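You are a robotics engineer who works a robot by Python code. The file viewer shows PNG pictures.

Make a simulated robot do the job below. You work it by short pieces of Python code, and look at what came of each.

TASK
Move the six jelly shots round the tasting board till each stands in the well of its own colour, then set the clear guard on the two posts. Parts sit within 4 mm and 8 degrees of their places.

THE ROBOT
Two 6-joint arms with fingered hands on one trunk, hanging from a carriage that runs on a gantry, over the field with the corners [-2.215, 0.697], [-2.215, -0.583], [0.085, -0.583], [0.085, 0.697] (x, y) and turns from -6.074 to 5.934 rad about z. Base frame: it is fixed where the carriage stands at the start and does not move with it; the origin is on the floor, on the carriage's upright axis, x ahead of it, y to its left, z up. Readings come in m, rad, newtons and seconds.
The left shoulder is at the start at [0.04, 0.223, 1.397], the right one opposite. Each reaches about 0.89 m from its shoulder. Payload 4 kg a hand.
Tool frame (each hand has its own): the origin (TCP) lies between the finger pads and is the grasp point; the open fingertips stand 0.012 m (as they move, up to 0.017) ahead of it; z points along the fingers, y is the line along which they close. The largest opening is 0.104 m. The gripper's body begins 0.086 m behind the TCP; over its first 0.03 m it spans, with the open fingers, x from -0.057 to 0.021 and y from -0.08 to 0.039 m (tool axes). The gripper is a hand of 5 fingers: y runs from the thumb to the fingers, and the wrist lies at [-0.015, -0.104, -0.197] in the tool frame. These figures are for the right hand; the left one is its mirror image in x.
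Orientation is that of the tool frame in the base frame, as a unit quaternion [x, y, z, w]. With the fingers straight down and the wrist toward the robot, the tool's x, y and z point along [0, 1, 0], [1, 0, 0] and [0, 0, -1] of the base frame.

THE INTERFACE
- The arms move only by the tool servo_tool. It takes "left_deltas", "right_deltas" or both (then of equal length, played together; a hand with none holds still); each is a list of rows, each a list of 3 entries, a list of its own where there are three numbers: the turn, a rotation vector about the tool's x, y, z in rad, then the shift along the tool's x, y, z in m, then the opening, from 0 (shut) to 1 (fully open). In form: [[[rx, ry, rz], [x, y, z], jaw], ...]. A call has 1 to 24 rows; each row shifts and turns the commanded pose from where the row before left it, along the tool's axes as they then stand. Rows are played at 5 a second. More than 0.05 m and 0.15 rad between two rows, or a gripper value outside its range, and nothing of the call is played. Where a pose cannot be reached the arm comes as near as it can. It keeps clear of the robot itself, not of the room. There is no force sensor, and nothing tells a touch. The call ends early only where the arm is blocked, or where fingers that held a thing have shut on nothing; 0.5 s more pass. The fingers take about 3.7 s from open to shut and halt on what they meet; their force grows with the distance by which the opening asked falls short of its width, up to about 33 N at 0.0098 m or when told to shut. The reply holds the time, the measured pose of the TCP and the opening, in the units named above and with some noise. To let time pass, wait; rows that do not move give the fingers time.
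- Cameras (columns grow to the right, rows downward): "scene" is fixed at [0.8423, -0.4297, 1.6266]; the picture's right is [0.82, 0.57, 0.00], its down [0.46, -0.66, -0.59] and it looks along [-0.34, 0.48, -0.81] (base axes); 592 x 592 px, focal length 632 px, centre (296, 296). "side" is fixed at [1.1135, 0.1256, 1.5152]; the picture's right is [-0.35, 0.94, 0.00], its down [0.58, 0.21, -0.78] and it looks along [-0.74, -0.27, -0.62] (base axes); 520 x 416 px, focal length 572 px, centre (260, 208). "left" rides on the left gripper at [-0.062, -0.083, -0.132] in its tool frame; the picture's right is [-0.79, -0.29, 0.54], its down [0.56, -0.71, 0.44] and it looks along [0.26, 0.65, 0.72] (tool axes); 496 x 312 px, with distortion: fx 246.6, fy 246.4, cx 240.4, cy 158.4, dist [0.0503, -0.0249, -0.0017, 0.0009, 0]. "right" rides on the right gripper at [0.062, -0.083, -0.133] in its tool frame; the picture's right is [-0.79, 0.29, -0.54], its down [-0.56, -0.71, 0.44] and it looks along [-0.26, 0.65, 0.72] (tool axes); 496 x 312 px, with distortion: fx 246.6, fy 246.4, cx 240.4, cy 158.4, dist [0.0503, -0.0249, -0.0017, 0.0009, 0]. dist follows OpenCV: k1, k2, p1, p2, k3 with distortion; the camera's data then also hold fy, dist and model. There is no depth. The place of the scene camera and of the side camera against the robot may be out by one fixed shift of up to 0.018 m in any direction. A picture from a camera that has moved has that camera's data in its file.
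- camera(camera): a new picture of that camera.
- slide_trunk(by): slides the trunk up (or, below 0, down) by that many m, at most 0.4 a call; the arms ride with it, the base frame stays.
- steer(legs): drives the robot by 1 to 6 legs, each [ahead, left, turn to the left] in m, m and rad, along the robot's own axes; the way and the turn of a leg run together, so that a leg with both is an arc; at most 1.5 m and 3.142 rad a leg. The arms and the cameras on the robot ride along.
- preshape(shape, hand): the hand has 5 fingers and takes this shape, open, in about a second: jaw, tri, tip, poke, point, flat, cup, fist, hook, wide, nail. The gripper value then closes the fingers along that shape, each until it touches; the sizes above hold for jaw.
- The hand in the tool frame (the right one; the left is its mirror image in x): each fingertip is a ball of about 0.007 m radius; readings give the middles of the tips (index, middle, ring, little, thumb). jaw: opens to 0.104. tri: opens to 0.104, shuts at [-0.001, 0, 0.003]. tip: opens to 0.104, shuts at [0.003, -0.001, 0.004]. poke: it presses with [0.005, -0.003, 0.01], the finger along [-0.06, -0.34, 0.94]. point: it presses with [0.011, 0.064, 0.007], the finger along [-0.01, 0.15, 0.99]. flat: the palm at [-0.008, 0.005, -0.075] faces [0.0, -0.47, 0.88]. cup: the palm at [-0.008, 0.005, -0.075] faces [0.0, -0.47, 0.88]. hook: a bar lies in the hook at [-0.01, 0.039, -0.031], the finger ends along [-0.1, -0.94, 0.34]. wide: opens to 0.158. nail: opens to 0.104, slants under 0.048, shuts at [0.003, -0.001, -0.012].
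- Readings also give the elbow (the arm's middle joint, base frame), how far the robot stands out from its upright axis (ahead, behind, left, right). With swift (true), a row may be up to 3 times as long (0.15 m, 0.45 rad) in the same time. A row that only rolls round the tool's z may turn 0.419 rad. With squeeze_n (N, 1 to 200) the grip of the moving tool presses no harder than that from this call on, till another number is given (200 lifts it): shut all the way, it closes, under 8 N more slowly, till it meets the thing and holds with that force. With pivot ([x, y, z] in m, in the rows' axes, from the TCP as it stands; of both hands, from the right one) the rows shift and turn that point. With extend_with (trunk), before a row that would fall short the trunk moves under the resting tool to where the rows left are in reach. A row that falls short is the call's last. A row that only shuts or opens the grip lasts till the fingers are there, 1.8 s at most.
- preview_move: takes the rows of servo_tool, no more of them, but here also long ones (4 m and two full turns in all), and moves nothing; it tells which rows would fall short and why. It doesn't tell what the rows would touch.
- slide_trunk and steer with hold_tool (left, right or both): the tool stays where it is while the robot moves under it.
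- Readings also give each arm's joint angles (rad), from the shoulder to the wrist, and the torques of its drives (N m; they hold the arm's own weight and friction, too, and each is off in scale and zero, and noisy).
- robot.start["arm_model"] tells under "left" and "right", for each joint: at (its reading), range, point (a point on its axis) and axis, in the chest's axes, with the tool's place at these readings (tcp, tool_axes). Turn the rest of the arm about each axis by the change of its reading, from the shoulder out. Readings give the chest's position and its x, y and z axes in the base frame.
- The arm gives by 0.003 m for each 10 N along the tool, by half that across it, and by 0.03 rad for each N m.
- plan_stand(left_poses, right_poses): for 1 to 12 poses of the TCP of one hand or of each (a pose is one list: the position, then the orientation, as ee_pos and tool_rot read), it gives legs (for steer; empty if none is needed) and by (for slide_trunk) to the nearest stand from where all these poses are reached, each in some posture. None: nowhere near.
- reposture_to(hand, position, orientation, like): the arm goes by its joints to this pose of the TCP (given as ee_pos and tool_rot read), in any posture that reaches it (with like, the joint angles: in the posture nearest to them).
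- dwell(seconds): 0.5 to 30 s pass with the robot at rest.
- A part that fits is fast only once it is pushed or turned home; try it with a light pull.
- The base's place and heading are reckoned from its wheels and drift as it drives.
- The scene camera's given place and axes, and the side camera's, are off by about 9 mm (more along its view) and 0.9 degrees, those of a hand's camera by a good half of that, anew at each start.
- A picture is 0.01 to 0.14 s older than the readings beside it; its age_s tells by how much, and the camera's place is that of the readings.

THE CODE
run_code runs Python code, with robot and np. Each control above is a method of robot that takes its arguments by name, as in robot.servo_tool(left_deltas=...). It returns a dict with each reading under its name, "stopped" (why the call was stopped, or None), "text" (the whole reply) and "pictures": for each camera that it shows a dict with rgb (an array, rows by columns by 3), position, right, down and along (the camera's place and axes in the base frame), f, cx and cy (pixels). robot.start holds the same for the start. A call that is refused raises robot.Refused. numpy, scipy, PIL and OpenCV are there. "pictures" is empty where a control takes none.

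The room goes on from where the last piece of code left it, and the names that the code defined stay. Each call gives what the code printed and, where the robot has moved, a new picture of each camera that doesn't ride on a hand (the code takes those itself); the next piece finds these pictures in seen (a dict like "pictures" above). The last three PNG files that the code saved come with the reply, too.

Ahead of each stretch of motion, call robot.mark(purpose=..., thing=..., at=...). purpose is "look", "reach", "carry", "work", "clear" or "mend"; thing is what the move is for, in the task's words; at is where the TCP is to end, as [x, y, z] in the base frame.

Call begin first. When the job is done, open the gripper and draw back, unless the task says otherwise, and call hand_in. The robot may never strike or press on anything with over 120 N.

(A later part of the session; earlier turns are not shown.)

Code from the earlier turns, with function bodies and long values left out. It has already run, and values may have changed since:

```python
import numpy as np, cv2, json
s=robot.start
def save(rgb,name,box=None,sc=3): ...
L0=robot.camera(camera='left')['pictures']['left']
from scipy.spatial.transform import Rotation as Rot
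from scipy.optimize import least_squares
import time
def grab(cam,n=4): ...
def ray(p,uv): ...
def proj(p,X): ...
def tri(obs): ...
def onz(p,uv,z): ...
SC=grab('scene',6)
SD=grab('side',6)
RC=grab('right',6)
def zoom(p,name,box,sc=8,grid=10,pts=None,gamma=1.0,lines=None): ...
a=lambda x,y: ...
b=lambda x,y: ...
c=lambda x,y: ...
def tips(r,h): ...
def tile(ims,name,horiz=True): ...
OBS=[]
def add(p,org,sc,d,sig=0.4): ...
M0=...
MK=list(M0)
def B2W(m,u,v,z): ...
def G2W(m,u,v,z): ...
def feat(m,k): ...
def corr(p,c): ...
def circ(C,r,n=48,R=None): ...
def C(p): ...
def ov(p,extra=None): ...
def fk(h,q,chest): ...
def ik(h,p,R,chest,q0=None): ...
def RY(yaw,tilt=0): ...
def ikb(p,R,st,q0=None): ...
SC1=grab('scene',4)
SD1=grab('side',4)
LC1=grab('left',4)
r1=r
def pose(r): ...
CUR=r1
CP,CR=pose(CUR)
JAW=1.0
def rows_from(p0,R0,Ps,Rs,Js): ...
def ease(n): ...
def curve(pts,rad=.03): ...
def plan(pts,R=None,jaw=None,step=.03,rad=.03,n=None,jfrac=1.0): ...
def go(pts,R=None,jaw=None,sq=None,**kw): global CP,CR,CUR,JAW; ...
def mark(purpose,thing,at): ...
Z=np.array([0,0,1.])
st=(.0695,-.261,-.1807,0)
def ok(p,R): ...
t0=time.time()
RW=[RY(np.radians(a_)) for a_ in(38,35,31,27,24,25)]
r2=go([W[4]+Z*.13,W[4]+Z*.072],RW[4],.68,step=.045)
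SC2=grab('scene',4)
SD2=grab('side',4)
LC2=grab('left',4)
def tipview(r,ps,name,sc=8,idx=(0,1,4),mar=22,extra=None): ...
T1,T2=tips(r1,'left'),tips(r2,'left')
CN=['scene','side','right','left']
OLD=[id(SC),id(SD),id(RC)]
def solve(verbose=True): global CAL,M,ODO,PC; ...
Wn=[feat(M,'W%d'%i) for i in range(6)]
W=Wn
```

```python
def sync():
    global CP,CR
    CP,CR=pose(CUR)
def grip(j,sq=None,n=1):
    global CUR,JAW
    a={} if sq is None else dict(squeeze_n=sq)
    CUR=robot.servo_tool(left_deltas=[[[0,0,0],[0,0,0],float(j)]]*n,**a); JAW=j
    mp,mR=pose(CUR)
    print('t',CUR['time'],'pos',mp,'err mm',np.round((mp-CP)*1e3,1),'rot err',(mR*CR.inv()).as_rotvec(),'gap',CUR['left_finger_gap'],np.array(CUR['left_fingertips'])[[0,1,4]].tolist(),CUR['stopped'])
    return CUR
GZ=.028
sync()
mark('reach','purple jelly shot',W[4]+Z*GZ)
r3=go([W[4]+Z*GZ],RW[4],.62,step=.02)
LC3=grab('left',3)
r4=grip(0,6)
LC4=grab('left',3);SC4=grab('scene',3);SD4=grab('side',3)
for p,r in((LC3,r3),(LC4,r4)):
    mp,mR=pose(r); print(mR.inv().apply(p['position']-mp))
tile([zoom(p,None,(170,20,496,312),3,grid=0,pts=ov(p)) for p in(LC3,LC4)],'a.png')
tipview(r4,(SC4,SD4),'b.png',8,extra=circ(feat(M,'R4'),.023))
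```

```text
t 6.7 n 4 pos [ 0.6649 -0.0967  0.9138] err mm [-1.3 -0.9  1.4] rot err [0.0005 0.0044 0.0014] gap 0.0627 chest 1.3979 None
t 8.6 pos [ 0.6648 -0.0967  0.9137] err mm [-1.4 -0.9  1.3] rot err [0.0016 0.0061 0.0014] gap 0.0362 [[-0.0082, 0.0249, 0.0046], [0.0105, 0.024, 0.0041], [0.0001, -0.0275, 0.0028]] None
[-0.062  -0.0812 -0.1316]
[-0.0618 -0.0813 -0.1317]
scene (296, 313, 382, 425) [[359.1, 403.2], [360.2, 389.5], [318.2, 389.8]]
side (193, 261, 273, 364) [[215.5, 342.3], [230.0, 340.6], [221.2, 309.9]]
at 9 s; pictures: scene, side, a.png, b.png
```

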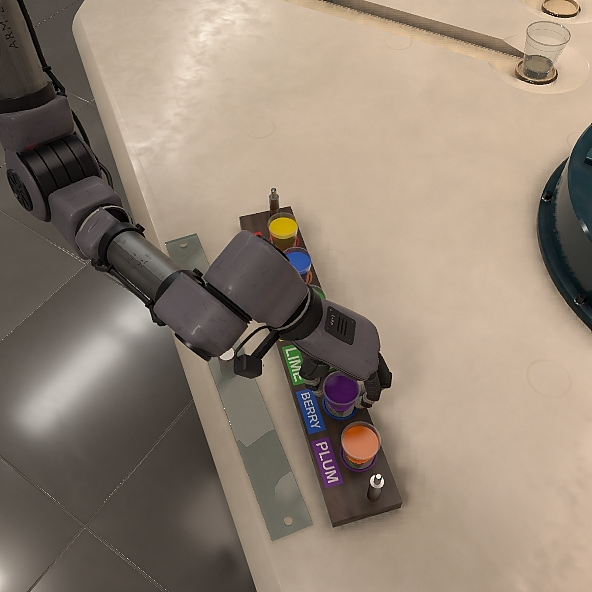

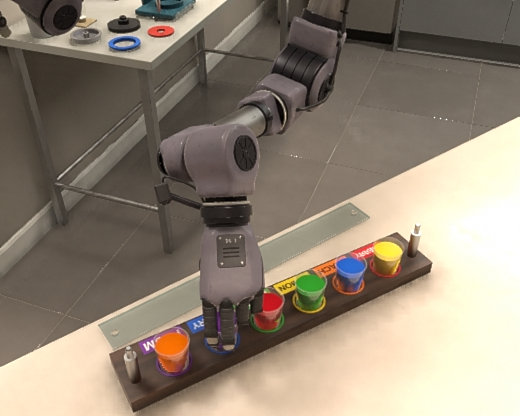

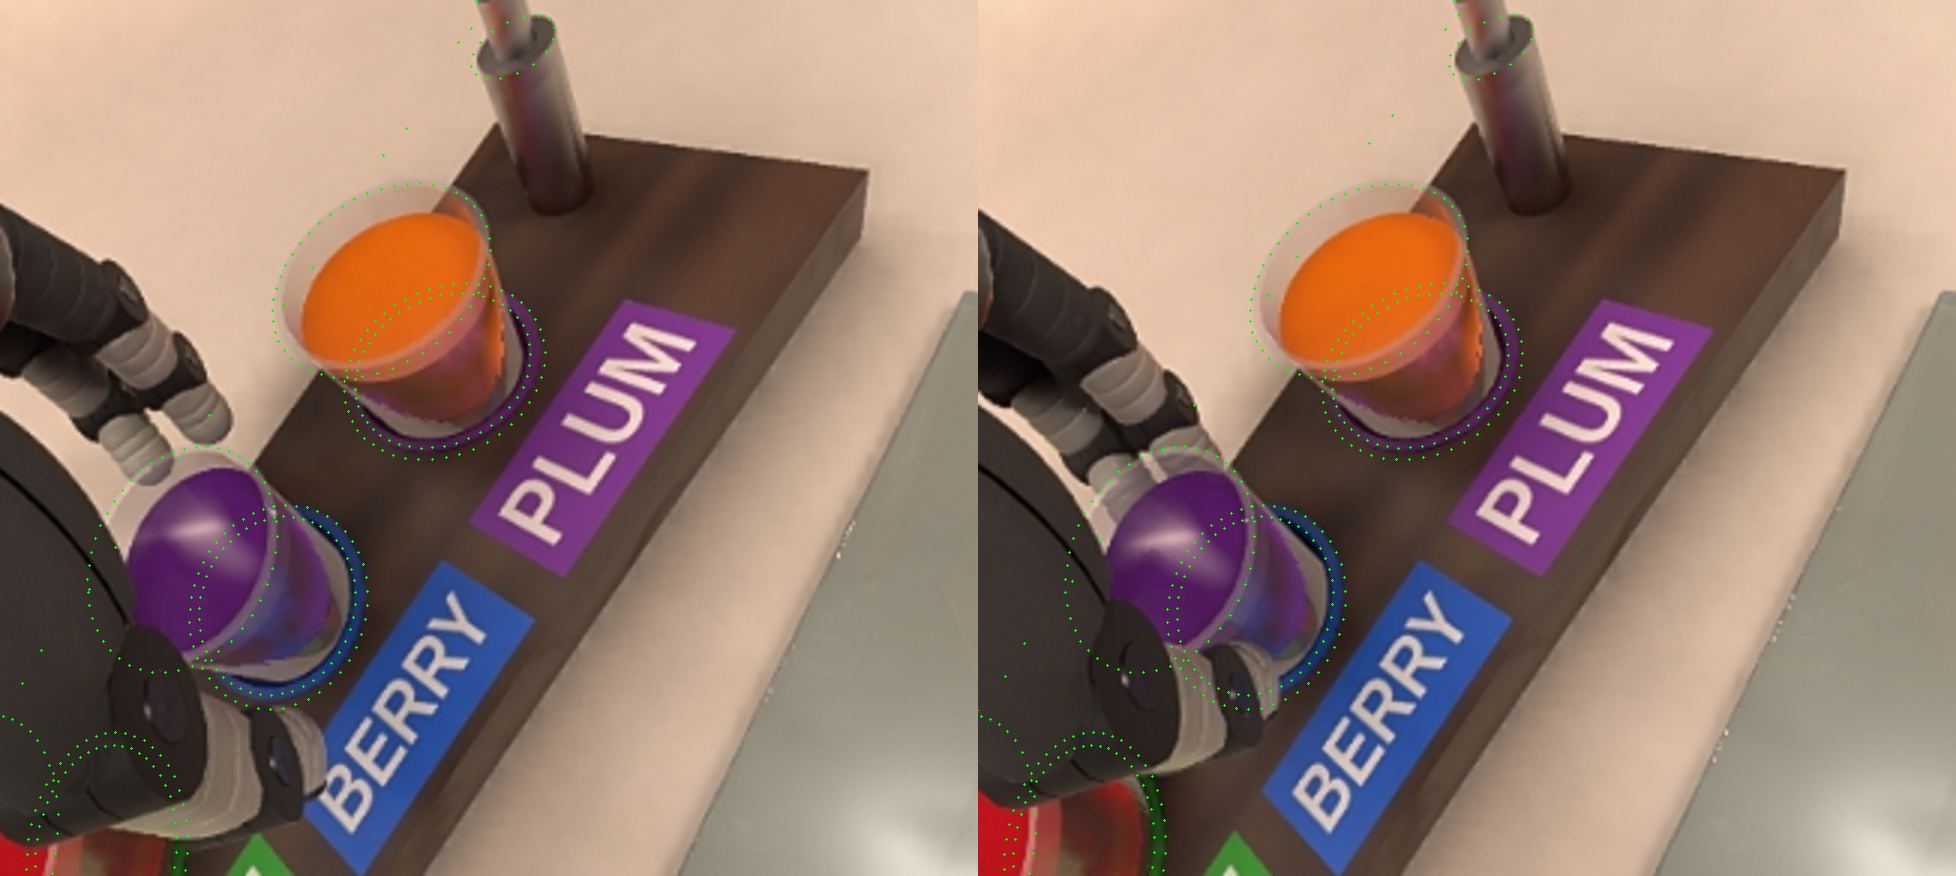

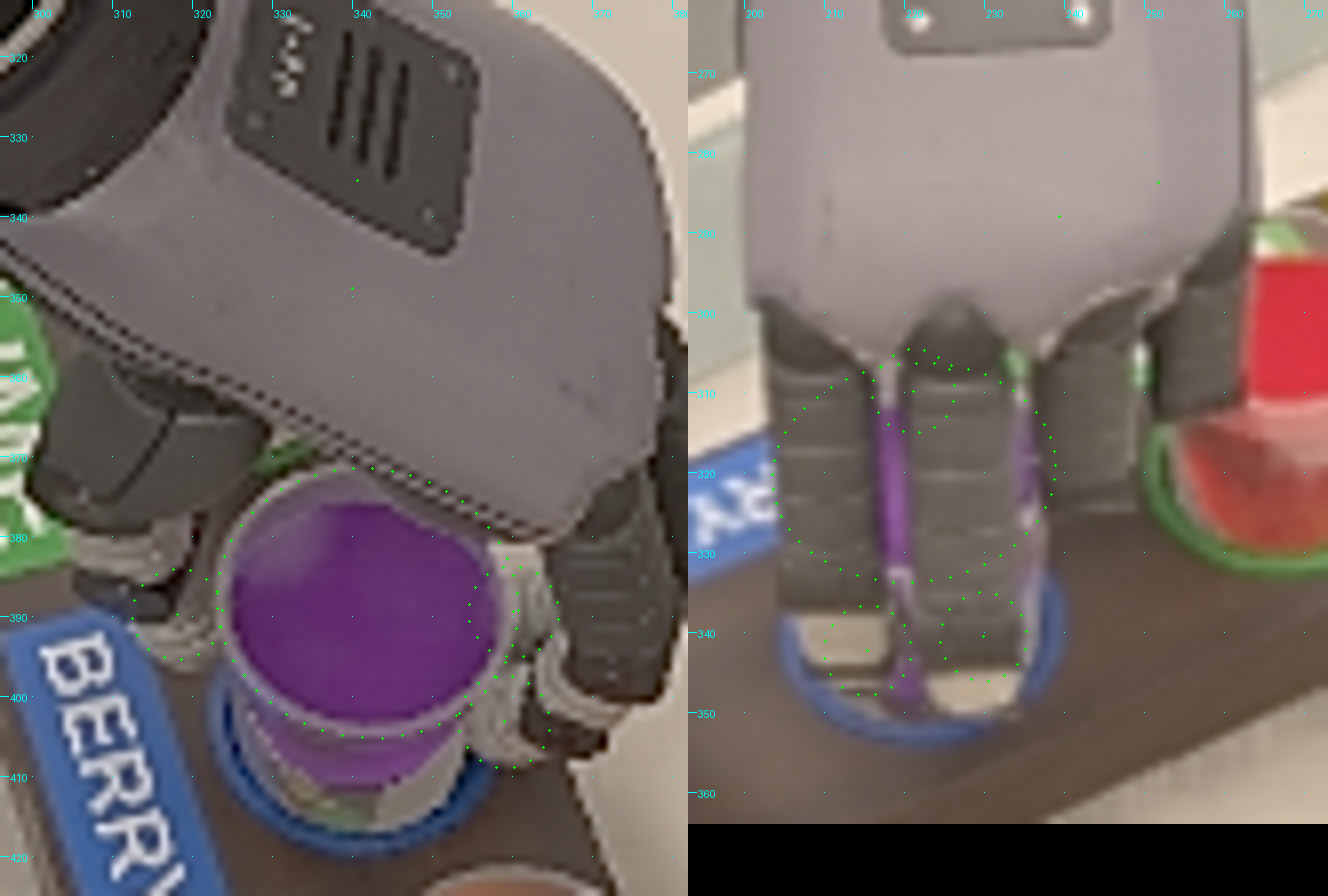

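```python
def camR(p): return Rot.from_matrix(np.c_[p['right'],p['down'],p['along']])
S_=[(L0,s),(LC1,r1),(LC2,r2),(LC3,r3)]
RTC=Rot.concatenate([pose(r)[1].inv()*camR(p) for p,r in S_]).mean()
OFF=np.mean([(camR(p)*RTC.inv()).inv().apply(p['position']-pose(r)[0]) for p,r in S_],0); print(OFF)
def campose(p):
    R=camR(p)*RTC.inv(); return p['position']-R.apply(OFF),R
for p,r in S_+[(LC4,r4)]:
    cp,cR=campose(p); mp,mR=pose(r)
    Rc=Rot.from_matrix(np.array(r['chest axes']).T); f=fk('left',r['left_joint angles'],np.zeros(3))
    print(cp,mp,Rc.apply(f[0])+r['chest position'],(cR*RW[4].inv()).as_rotvec(),(mR*RW[4].inv()).as_rotvec())
print(CP)
PK1=B2W(M,.10,.105,-M['th']); print(PK1)
mark('carry','purple jelly shot',PK1+Z*.038)
r5=go([CP+Z*.04,PK1+Z*(M['th']+GZ+.04),PK1+Z*(M['th']+GZ+.004)],RW[4],step=.025,rad=.018)
LC5=grab('left',3);SC5=grab('scene',3);SD5=grab('side',3)
cp,cR=campose(LC5);print(cp-CP,(cR*CR.inv()).as_rotvec())
rim=cp+Z*(M['rh']-GZ)
X=np.vstack([circ(rim,.023),circ(rim-Z*.05,.018)])
def around(p,c,name=None,h=45,sc=7,X=None,gamma=.8,grid=10):
    q=C(p);u,v=proj(q,c)[0].astype(int); box=(int(u-h),int(v-h),int(u+h),int(v+h)); print(p['name'],box)
    return zoom(p,name,box,sc,pts=None if X is None else proj(q,X),gamma=gamma,grid=grid)
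around(LC5,rim-Z*.02,'a.png',65,8,X)
tile([around(p,rim-Z*.02,None,45,8,X) for p in(SC5,SD5)],'b.png')
```

```text
[-0.0609 -0.0825 -0.1322]
[0.6123 0.2028 1.1885] [0.6118 0.203  1.1879] [0.6121 0.2031 1.1889] [-0.001  -0.0001 -0.4203] [ 0.0017 -0.0011 -0.4189]
[ 0.7074 -0.1692  1.188 ] [ 0.7079 -0.1708  1.1885] [ 0.7074 -0.1712  1.1887] [ 0.0006  0.     -0.5987] [ 0.0011  0.0017 -0.6002]
[ 0.6657 -0.0966  0.9559] [ 0.6662 -0.096   0.9554] [ 0.6647 -0.0962  0.9568] [-0.001  -0.0065  0.0018] [-0.0033 -0.005   0.0014]
[ 0.6662 -0.0972  0.9131] [ 0.6649 -0.0967  0.9138] [ 0.6649 -0.0974  0.9146] [0.001  0.0073 0.001 ] [0.0005 0.0044 0.0014]
[ 0.6662 -0.0972  0.9131] [ 0.6648 -0.0967  0.9137] [ 0.6648 -0.0974  0.9146] [0.0008 0.0068 0.0008] [0.0016 0.0061 0.0014]
[ 0.6662 -0.0958  0.9124]
[ 0.7298 -0.0121  0.8629]
t 11.3 n 11 pos [ 0.728  -0.0119  0.9177] err mm [-1.8  0.2  1.3] rot err [-0.0001  0.0072  0.0014] gap 0.0351 chest 1.3979 None
[-0.0018  0.0009  0.0011] [-0.0005  0.0081  0.0028]
left (182, 147, 312, 277)
scene (372, 323, 462, 413)
side (221, 339, 311, 429)
at 11 s; pictures: scene, side, a.png, b.png
```

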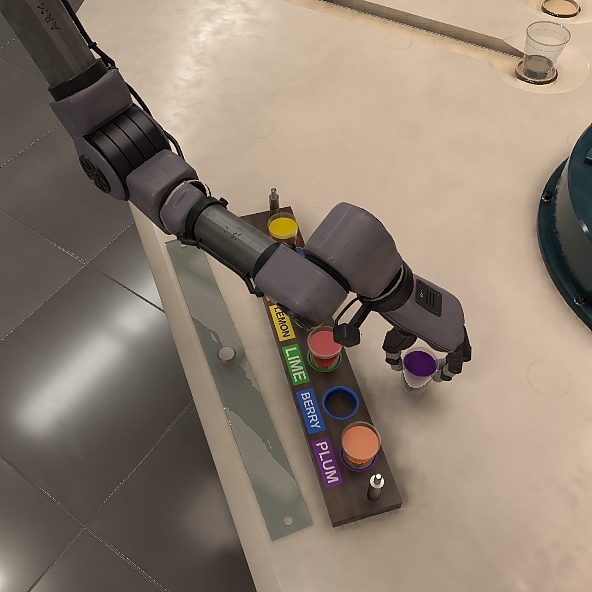

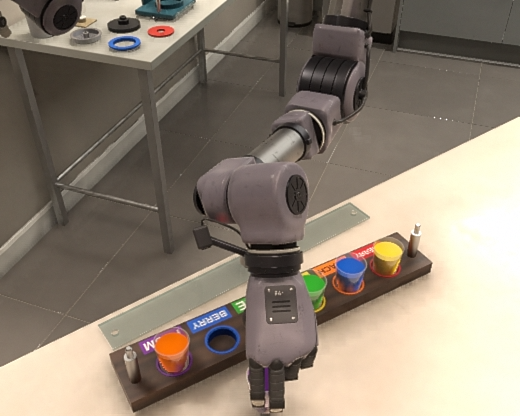

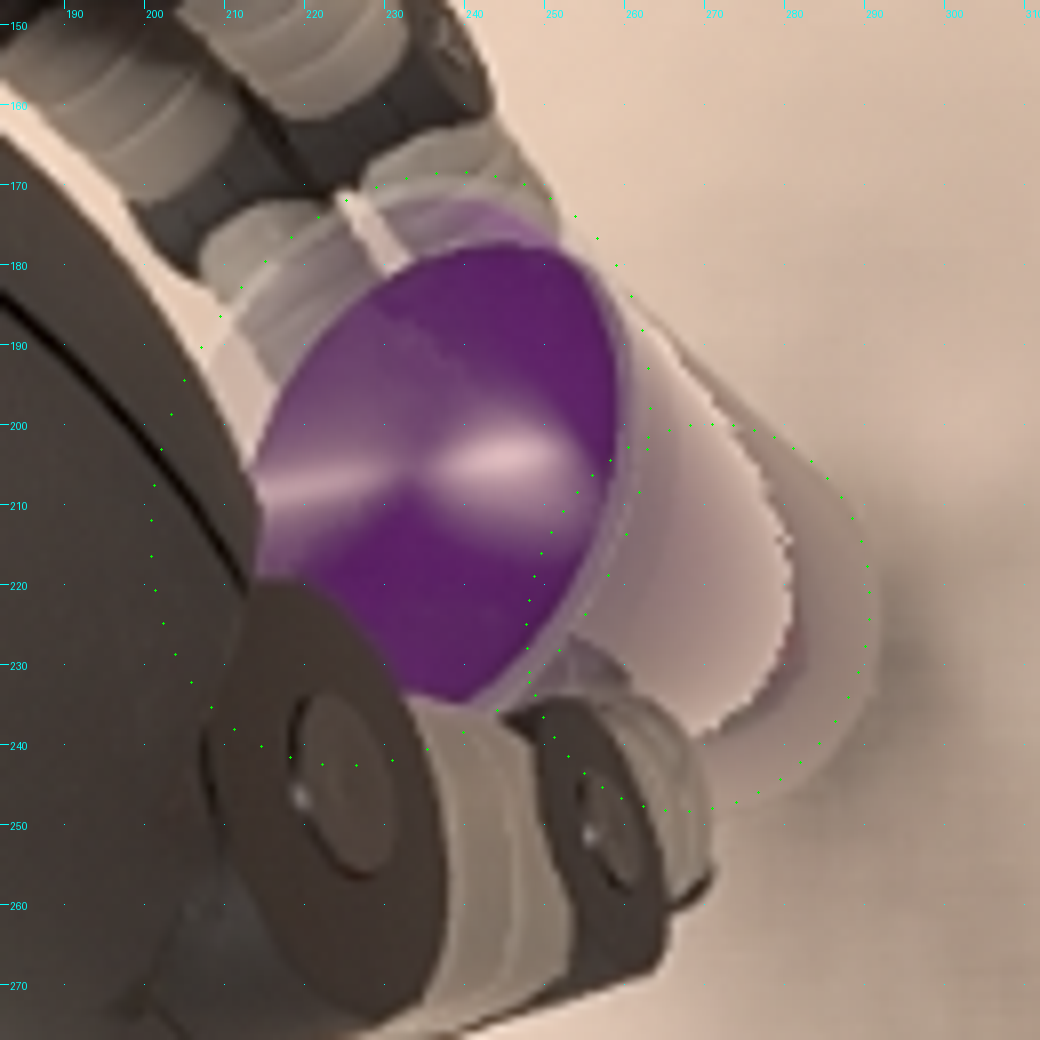

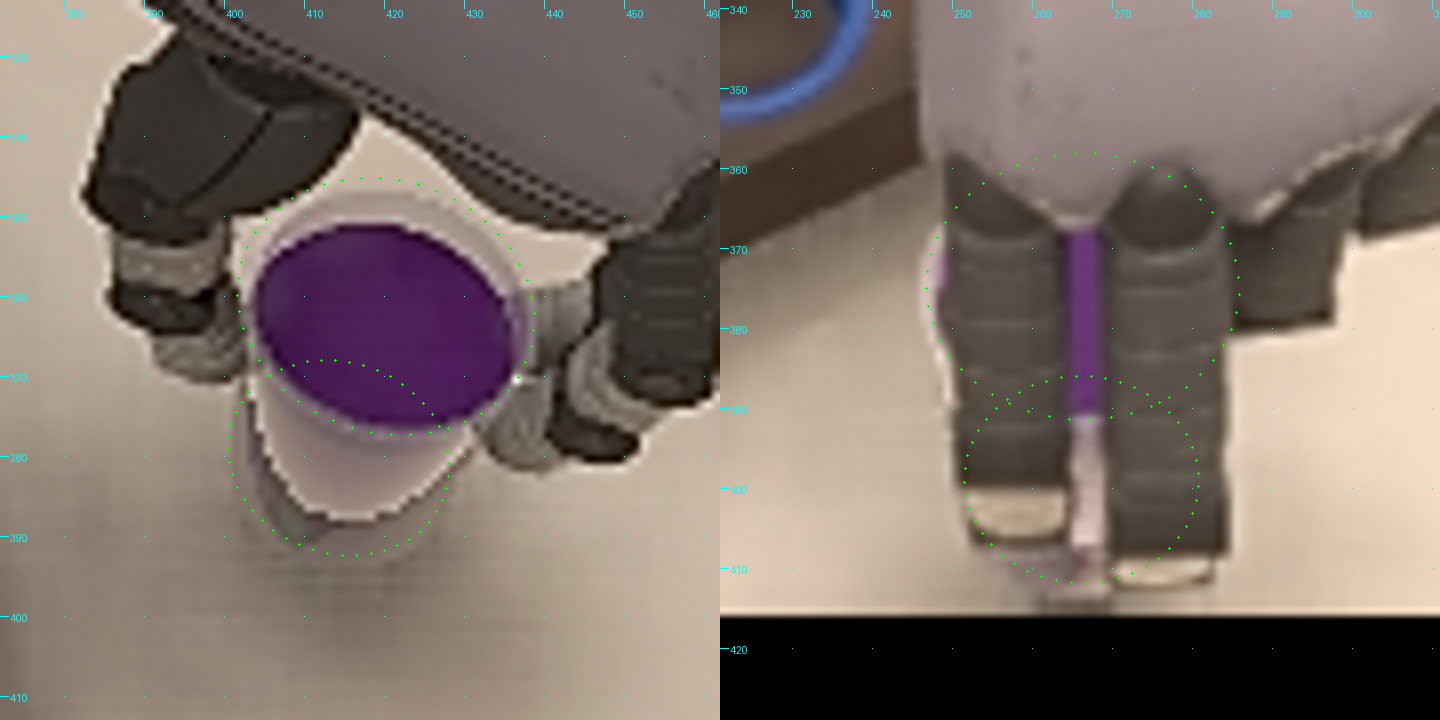

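```python
X=np.vstack([circ(W[4],.0205,24),circ(W[4]-Z*.01,.0205,48)])
tile([around(p,W[4],None,24,15,X,gamma=.55) for p in(SC5,SD5)],'a.png')
# fit the held cup from outline points
def fitcup(rims,bots,c0,fix=None):
    def d(p,uv,Cc,r,R):
        e=proj(C(p),circ(Cc,r,720,R)); return np.min(np.linalg.norm(e-uv,axis=1))*(1 if cv2.pointPolygonTest(e.astype(np.float32),(float(uv[0]),float(uv[1])),False)<0 else -1)
    def f(x):
        R=Rot.from_rotvec([x[3],x[4],0]); b=x[:3]-R.apply(Z*x[5])
        return np.r_[[d(p,uv,x[:3],x[7],R) for p,uv in rims],[d(p,uv,b,x[6],R) for p,uv in bots]]
    so=least_squares(f,np.r_[c0,0,0,.05,.018,.023],x_scale=[.001]*3+[.02]*2+[.001]*3,diff_step=None,jac='3-point'); print(so.x,np.abs(so.fun).max()); return so.x
hl=lambda L:[(LC5,np.array([182+x/8,147+y/8])) for x,y in L]; sl=lambda L:[(SC5,np.array([372+x/8,323+y/8])) for x,y in L]
x=fitcup(hl([(450,177),(300,240),(222,322),(637,385),(625,495),(580,610),(510,708),(600,262)])+sl([(370,190),(243,300),(535,335),(470,222),(280,222)]),hl([(880,610),(865,515),(858,700),(800,775),(730,810)])+sl([(350,558),(280,535),(238,470),(420,538),(453,490)]),rim)
print(cp,x[:3]-cp)
```

```text
scene (316, 378, 364, 426)
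side (198, 315, 246, 363)
[ 0.7281 -0.0103  0.9287 -0.0228 -0.0121  0.0498  0.0184  0.0227] 1.0997718606646871
[ 0.7281 -0.0112  0.9176] [0.0001 0.0009 0.0112]
at 11 s; pictures: a.png
```

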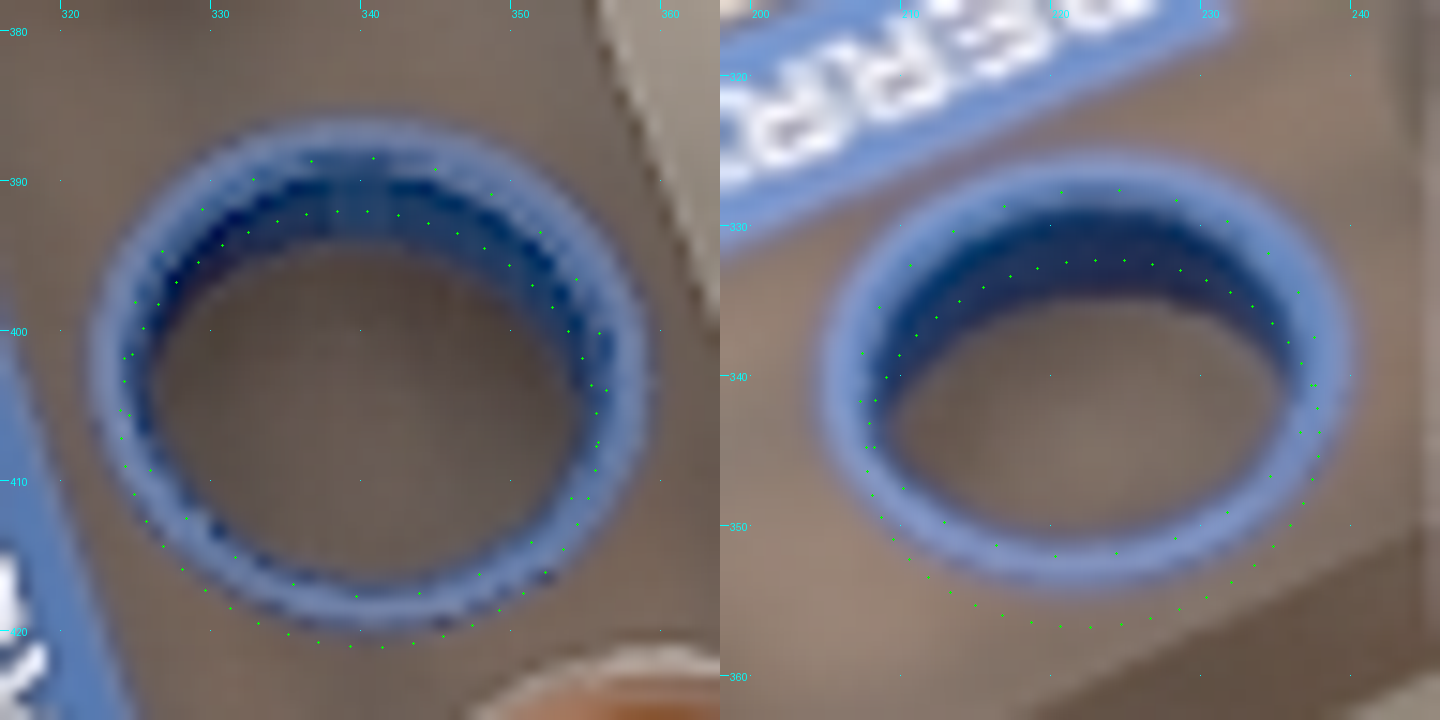

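```python
CP=CP+np.array([-.0013,.0003,.0012]); CR=Rot.from_rotvec([.001,.005,0])*CR
mark('carry','purple jelly shot',CP-Z*.015)
r6=go([CP-Z*.015],RW[4],n=3)
LC6=grab('left',2);SC6=grab('scene',2)
PKP=CP.copy()
mark('clear','purple jelly shot',[CP[0],CP[1],.96])
grip(.62)
LC7=grab('left',2);SC7=grab('scene',2)
rim=np.r_[x[:2],M['bz']-M['th']+.052];X=circ(rim,.023)
tile([tile([around(p,rim-Z*.02,None,60,5,X) for p in(LC6,LC7)],None),tile([around(p,rim-Z*.02,None,50,6,X) for p in(SC6,SC7)],None)],'a.png',False)
```

```text
t 12.3 n 3 pos [ 0.7297 -0.0116  0.9036] err mm [1.2 0.2 1. ] rot err [ 0.0044 -0.0005 -0.0013] gap 0.0347 chest 1.398 None
t 13.9 pos [ 0.7276 -0.0131  0.9012] err mm [-0.9 -1.3 -1.4] rot err [ 0.0044 -0.0005 -0.0013] gap 0.0657 [[-0.0092, 0.0392, 0.0047], [0.0103, 0.0384, 0.0039], [0.0, -0.0416, 0.0031]] None
left (185, 153, 305, 273)
left (186, 153, 306, 273)
scene (366, 324, 466, 424)
scene (366, 324, 466, 424)
at 14 s; pictures: scene, side, a.png
```

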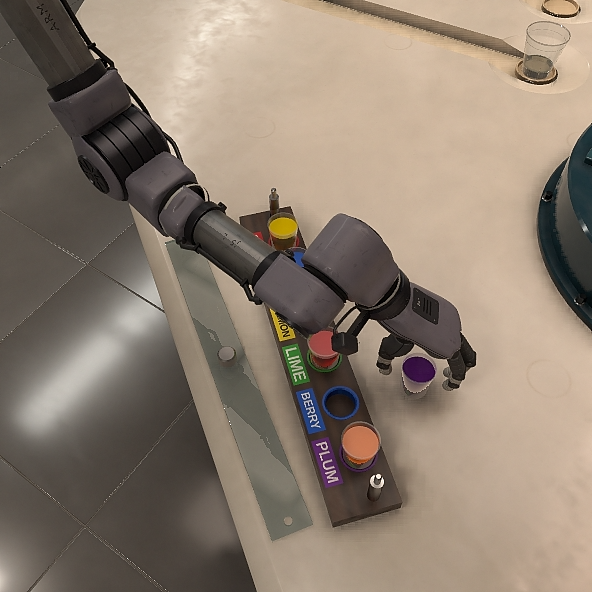

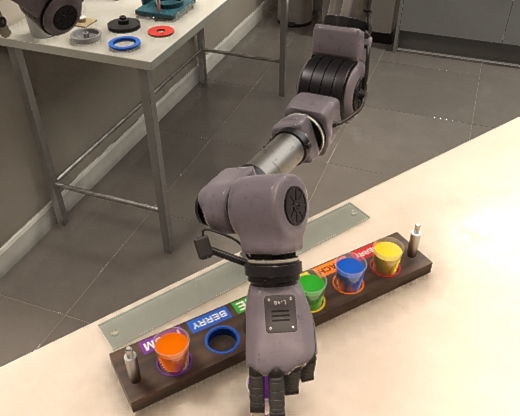

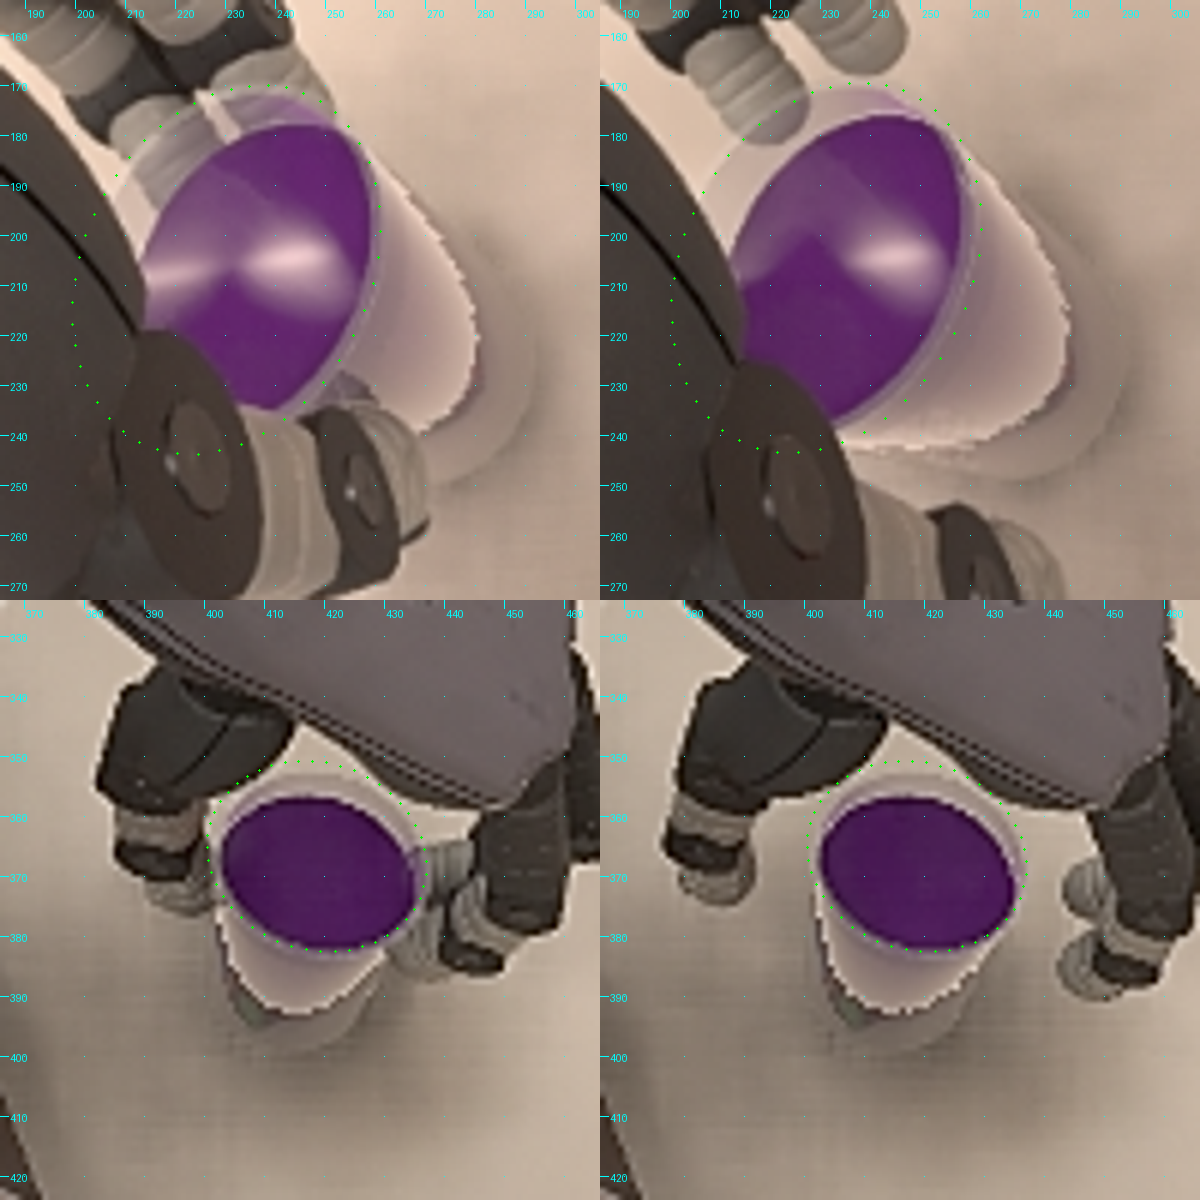

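```python
GZ=.0293; HZ=.975
def up(p,z): return np.array([p[0],p[1],z])
LOG=[]
def look(n=2):
    p=grab('left',n); cp,cR=campose(p); LOG.append((p,CP.copy(),CR,CUR)); print('  cam err',np.round((cp-CP)*1e3,1),(cR*CR.inv()).as_rotvec()); return p
def reach(p,R,thing):
    mark('reach',thing,p); return go([up(CP,HZ),up(p,HZ),p],R,.64,step=.035,rad=.025)
reach(W[1]+Z*GZ,RW[1],'blue jelly shot')
La=look()
zoom(La,'a.png',(170,0,496,312),4,grid=0,pts=ov(La))
```

```text
t 17.2 n 15 pos [0.5043 0.0384 0.9138] err mm [-1.  -0.6  0.1] rot err [-0.0018  0.0009 -0.0049] gap 0.067 chest 1.3979 None
  cam err [ 0.6  0.9 -0.3] [-0.0023 -0.0006 -0.0045]
at 17 s; pictures: scene, side, a.png
```

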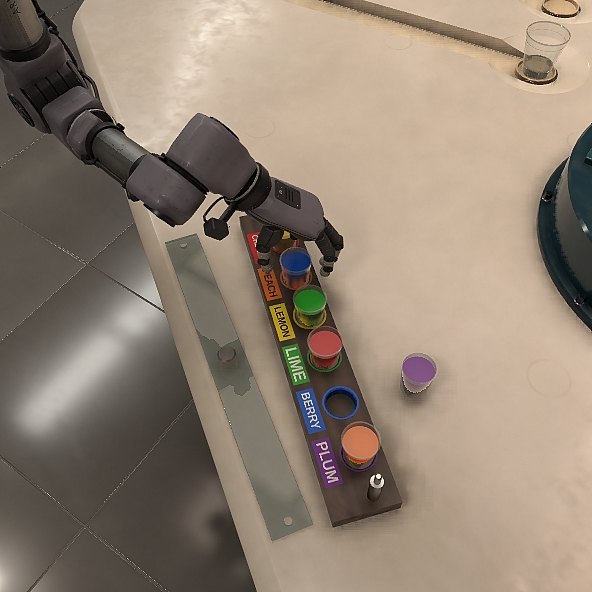

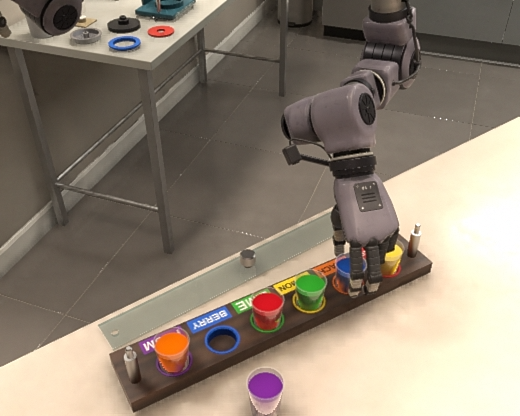

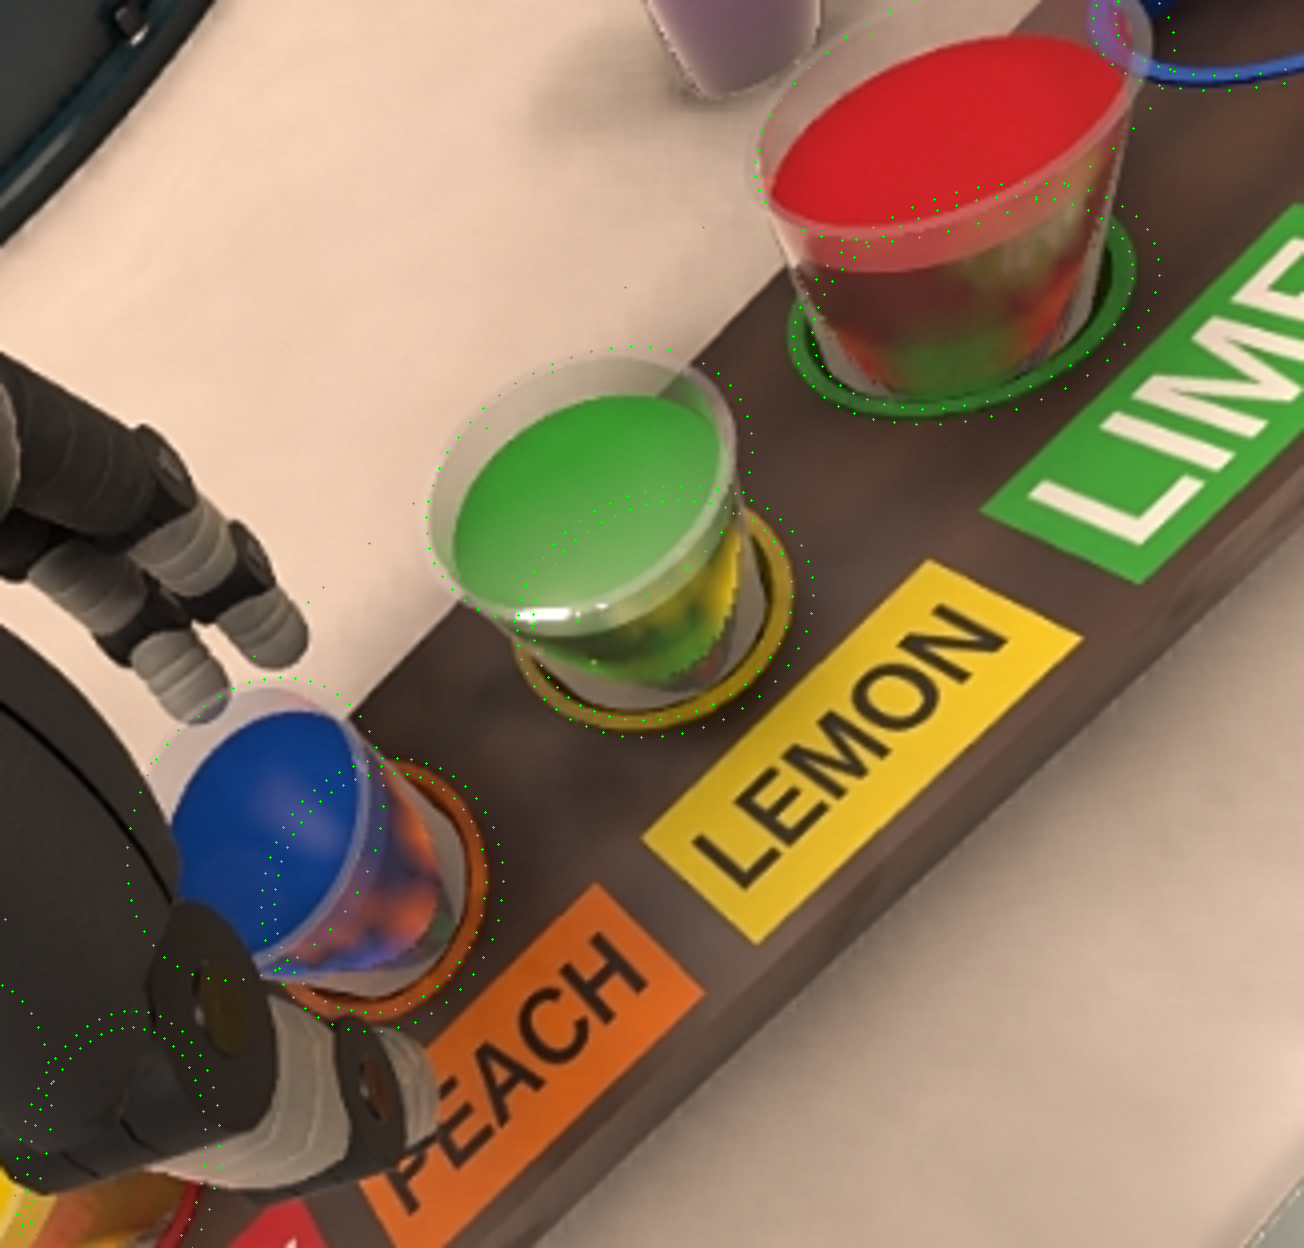

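```python
from scipy.ndimage import map_coordinates
def samp(p,UV): return np.stack([map_coordinates(p['rgb'][...,k],[UV[...,1]-.5,UV[...,0]-.5],order=1,mode='nearest') for k in range(3)],-1)
def label_edges(p,q,w=7):
    out=[]; H_,W_=p['rgb'].shape[:2]
    for i in range(6):
        c4=[feat(M,'L%d%s'%(i,k)) for k in('An','Bn','Bf','Af')]; cen=np.mean(c4,0)
        for e in range(4):
            a_,b_=c4[e],c4[(e+1)%4]
            for t in np.linspace(.12,.88,9 if e%2==0 else 5):
                X=a_+(b_-a_)*t; d=X-q['position']
                if d@q['along']/np.linalg.norm(d)<.62: continue
                uv,uv2,uc=proj(q,np.array([X,X+(b_-a_)*.01,X+(cen-X)*.05]))
                if not(w+3<uv[0]<W_-w-3 and w+3<uv[1]<H_-w-3): continue
                tg=(uv2-uv)/np.linalg.norm(uv2-uv); n=np.array([-tg[1],tg[0]]); n*=-np.sign(n@(uc-uv))
                ss=np.arange(-w-2.5,w+2.51,.25); c=samp(p,uv+ss[:,None]*n); ch=c.max(1)-c.min(1)
                g=ch[:-16]-ch[16:]; wood=(c[16:].max(1)<135)&(ch[16:]<52)&(c[16:,0]>c[16:,2]+8); g=g*wood
                k=np.argmax(g)
                if g[k]<40: continue
                ci,co=c[k],c[k+16]; f=(c-co)@(ci-co)/((ci-co)@(ci-co)); kk=k+np.argmax(f[k:k+17]<.5)
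                se=ss[kk-1]+.25*(f[kk-1]-.5)/(f[kk-1]-f[kk]); out.append((X,uv+se*n,n))
    return out
def locate(p):
    q0=C(p); q=q0
    for w in(7,3):
        E=label_edges(p,q,w)
        if len(E)<8: print('few edges',len(E)); return q0,campose(p)
        X,U,N=[np.array(a_) for a_ in zip(*E)]
        so=least_squares(lambda x:np.r_[((proj(corr(q0,x),X)-U)*N).sum(1)/1.,x[:3]/.002,x[3:]/.001],np.zeros(6),x_scale=.001,loss='soft_l1')
        q=corr(q0,so.x)
    cp,cR=campose(p); dR=camR(q)*camR(q0).inv(); tp=q['position']+dR.apply(cp-q0['position'])
    print('  edges',len(E),'rms %.2f'%np.sqrt((so.fun[:-6]**2).mean()))
    return q,(tp,dR*cR)
for p,c in((LC2,W[4]+[-.0013,.0002,.0726]),(LC3,W[4]+[-.0012,.0004,.0296]),(LC4,W[4]+[-.0012,.0004,.0296]),(La,CP)):
    q,(tp,tR)=locate(p); print(tp,np.round((tp-c)*1e3,1))
grip(0,6)
Lb=look()
CZ=.998
def carry(j,thing,cz=CZ,off=np.zeros(3)):
    p=W[j]+Z*GZ+off; mark('carry',thing,p); return go([up(CP,cz),up(p,cz),p+Z*.018],RW[j],step=.03,rad=.022)
carry(4,'blue jelly shot')
def check(j,name='a.png'):
    p=look(3); q,(tp,tR)=locate(p); print('  tcp - well',np.round((tp-W[j]-Z*GZ)*1e3,1)); sc_=grab('scene',3)
    rim=up(W[j],tp[2]+M['rh']-GZ); X=np.vstack([circ(rim,.0228),circ(rim-Z*.051,.0178),circ(W[j],.0235)])
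    q=dict(q,name='none'); CAL['none']=np.zeros(6)
    tile([around(q,rim-Z*.025,None,62,7,X,grid=0),around(sc_,rim-Z*.025,None,36,12,X,grid=0)],name); return q,sc_,tp
ck=check(4)
```

```text
edges 54 rms 0.18
[ 0.6653 -0.0964  0.9563] [ 0.3 -0.8 -0.7]
  edges 53 rms 0.48
[ 0.6656 -0.0967  0.9138] [ 0.5 -1.3 -0.2]
  edges 56 rms 0.22
[ 0.6654 -0.0967  0.9138] [ 0.4 -1.3 -0.2]
  edges 68 rms 0.19
[0.506  0.0383 0.9133] [ 0.7 -0.6 -0.4]
t 19.3 pos [0.5045 0.0386 0.9139] err mm [-0.8 -0.4  0.2] rot err [ 0.      0.     -0.0049] gap 0.0336 [[-0.0075, 0.0228, 0.0041], [0.01, 0.0229, 0.0043], [0.0002, -0.028, 0.003]] None
  cam err [ 0.8  1.1 -0.1] [-0.0016 -0.0015 -0.0043]
t 23.3 n 18 pos [ 0.6668 -0.0957  0.9325] err mm [0.6 0.1 0.8] rot err [ 0.0056 -0.006  -0.0013] gap 0.032 chest 1.3979 None
  cam err [ 0.8 -0.8 -0.1] [ 0.0045 -0.0018 -0.0007]
  edges 54 rms 0.21
  tcp - well [ 0.3 -0.5 18.5]
none (189, 153, 313, 277)
scene (305, 354, 377, 426)
at 23 s; pictures: scene, side, a.png
```

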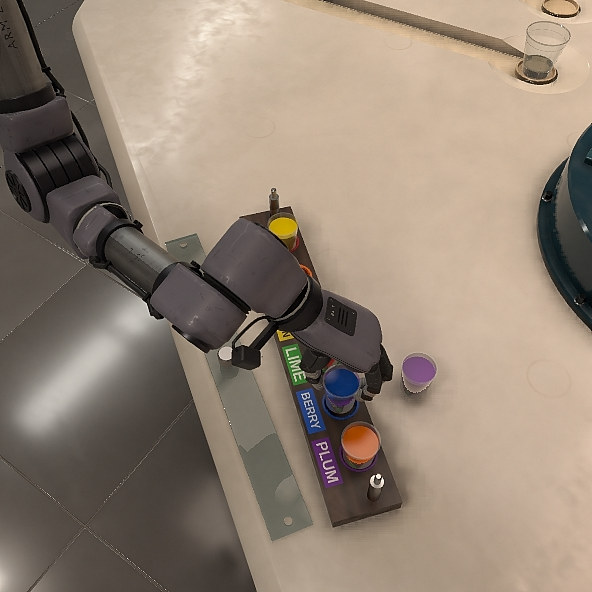

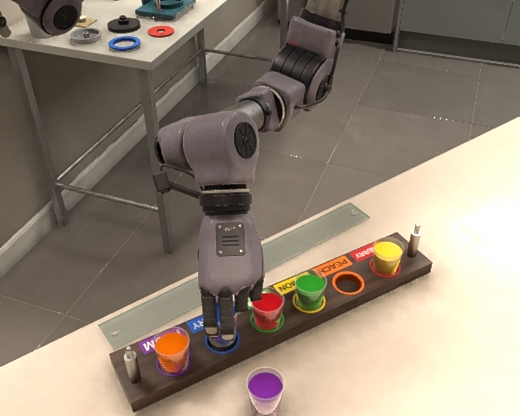

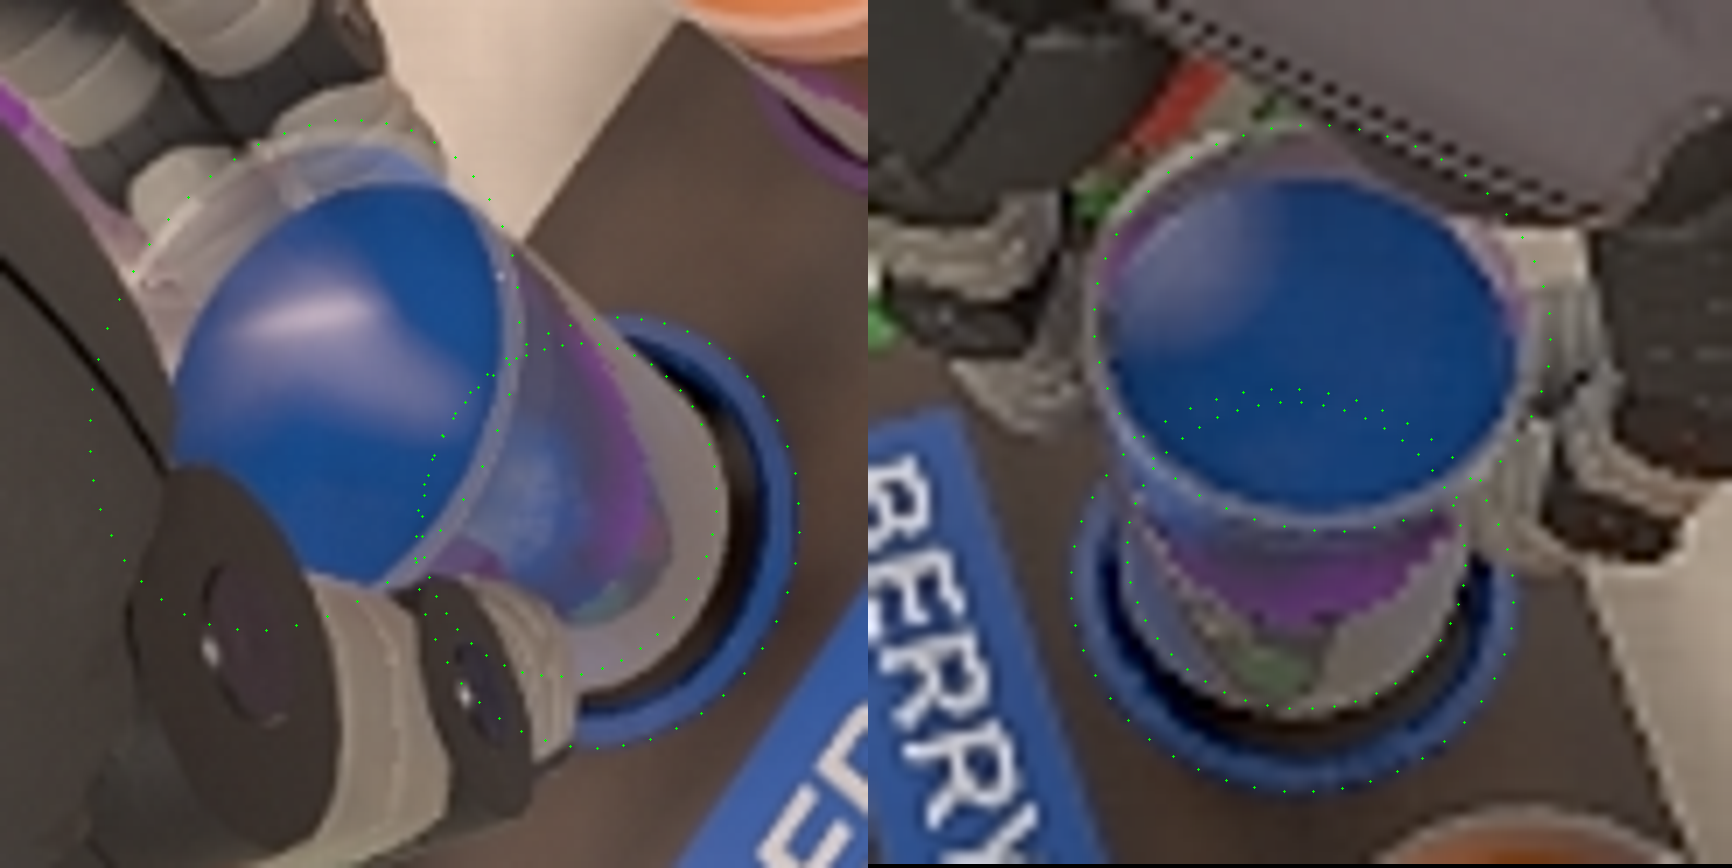

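```python
def put(j,thing,off=np.zeros(3)):
    p=W[j]+Z*(GZ-.0005)+off; mark('carry',thing,p); go([p+Z*.012,p],RW[j],n=4,rad=.003)
    a_=look(); mark('clear',thing,up(p,HZ)); grip(.62); b_=look()
    ims=[]
    for p_ in(a_,b_):
        q,(tp,tR)=locate(p_); print('  tcp - well',np.round((tp-W[j]-Z*GZ)*1e3,1)); rim=W[j]+Z*M['rh']
        ims.append(around(dict(q,name='none'),rim-Z*.025,None,62,5,np.vstack([circ(rim,.0228),circ(W[j],.0235)]),grid=0))
    tile(ims,'b.png')
put(4,'blue jelly shot',RW[4].apply([0,.0008,0]))
```

```text
t 24.3 n 4 pos [ 0.6681 -0.0959  0.9141] err mm [ 1.1 -0.4  0.9] rot err [ 0.0056 -0.006  -0.0013] gap 0.032 chest 1.398 None
  cam err [ 1.6 -0.1  1. ] [ 0.0059 -0.0053 -0.0014]
t 25.8 pos [ 0.6678 -0.0957  0.9136] err mm [ 0.8 -0.2  0.4] rot err [ 0.0056 -0.006  -0.0013] gap 0.0672 [[-0.0089, 0.0395, 0.0034], [0.0102, 0.0385, 0.0045], [-0.001, -0.0412, 0.0027]] None
  cam err [ 0.6 -0.   0.7] [ 0.0053 -0.0023 -0.0007]
  edges 51 rms 0.22
  tcp - well [ 1.5  0.  -0. ]
none (190, 155, 314, 279)
  edges 48 rms 0.54
  tcp - well [ 1.3  0.2 -0.6]
none (189, 154, 313, 278)
at 26 s; pictures: scene, side, b.png
```

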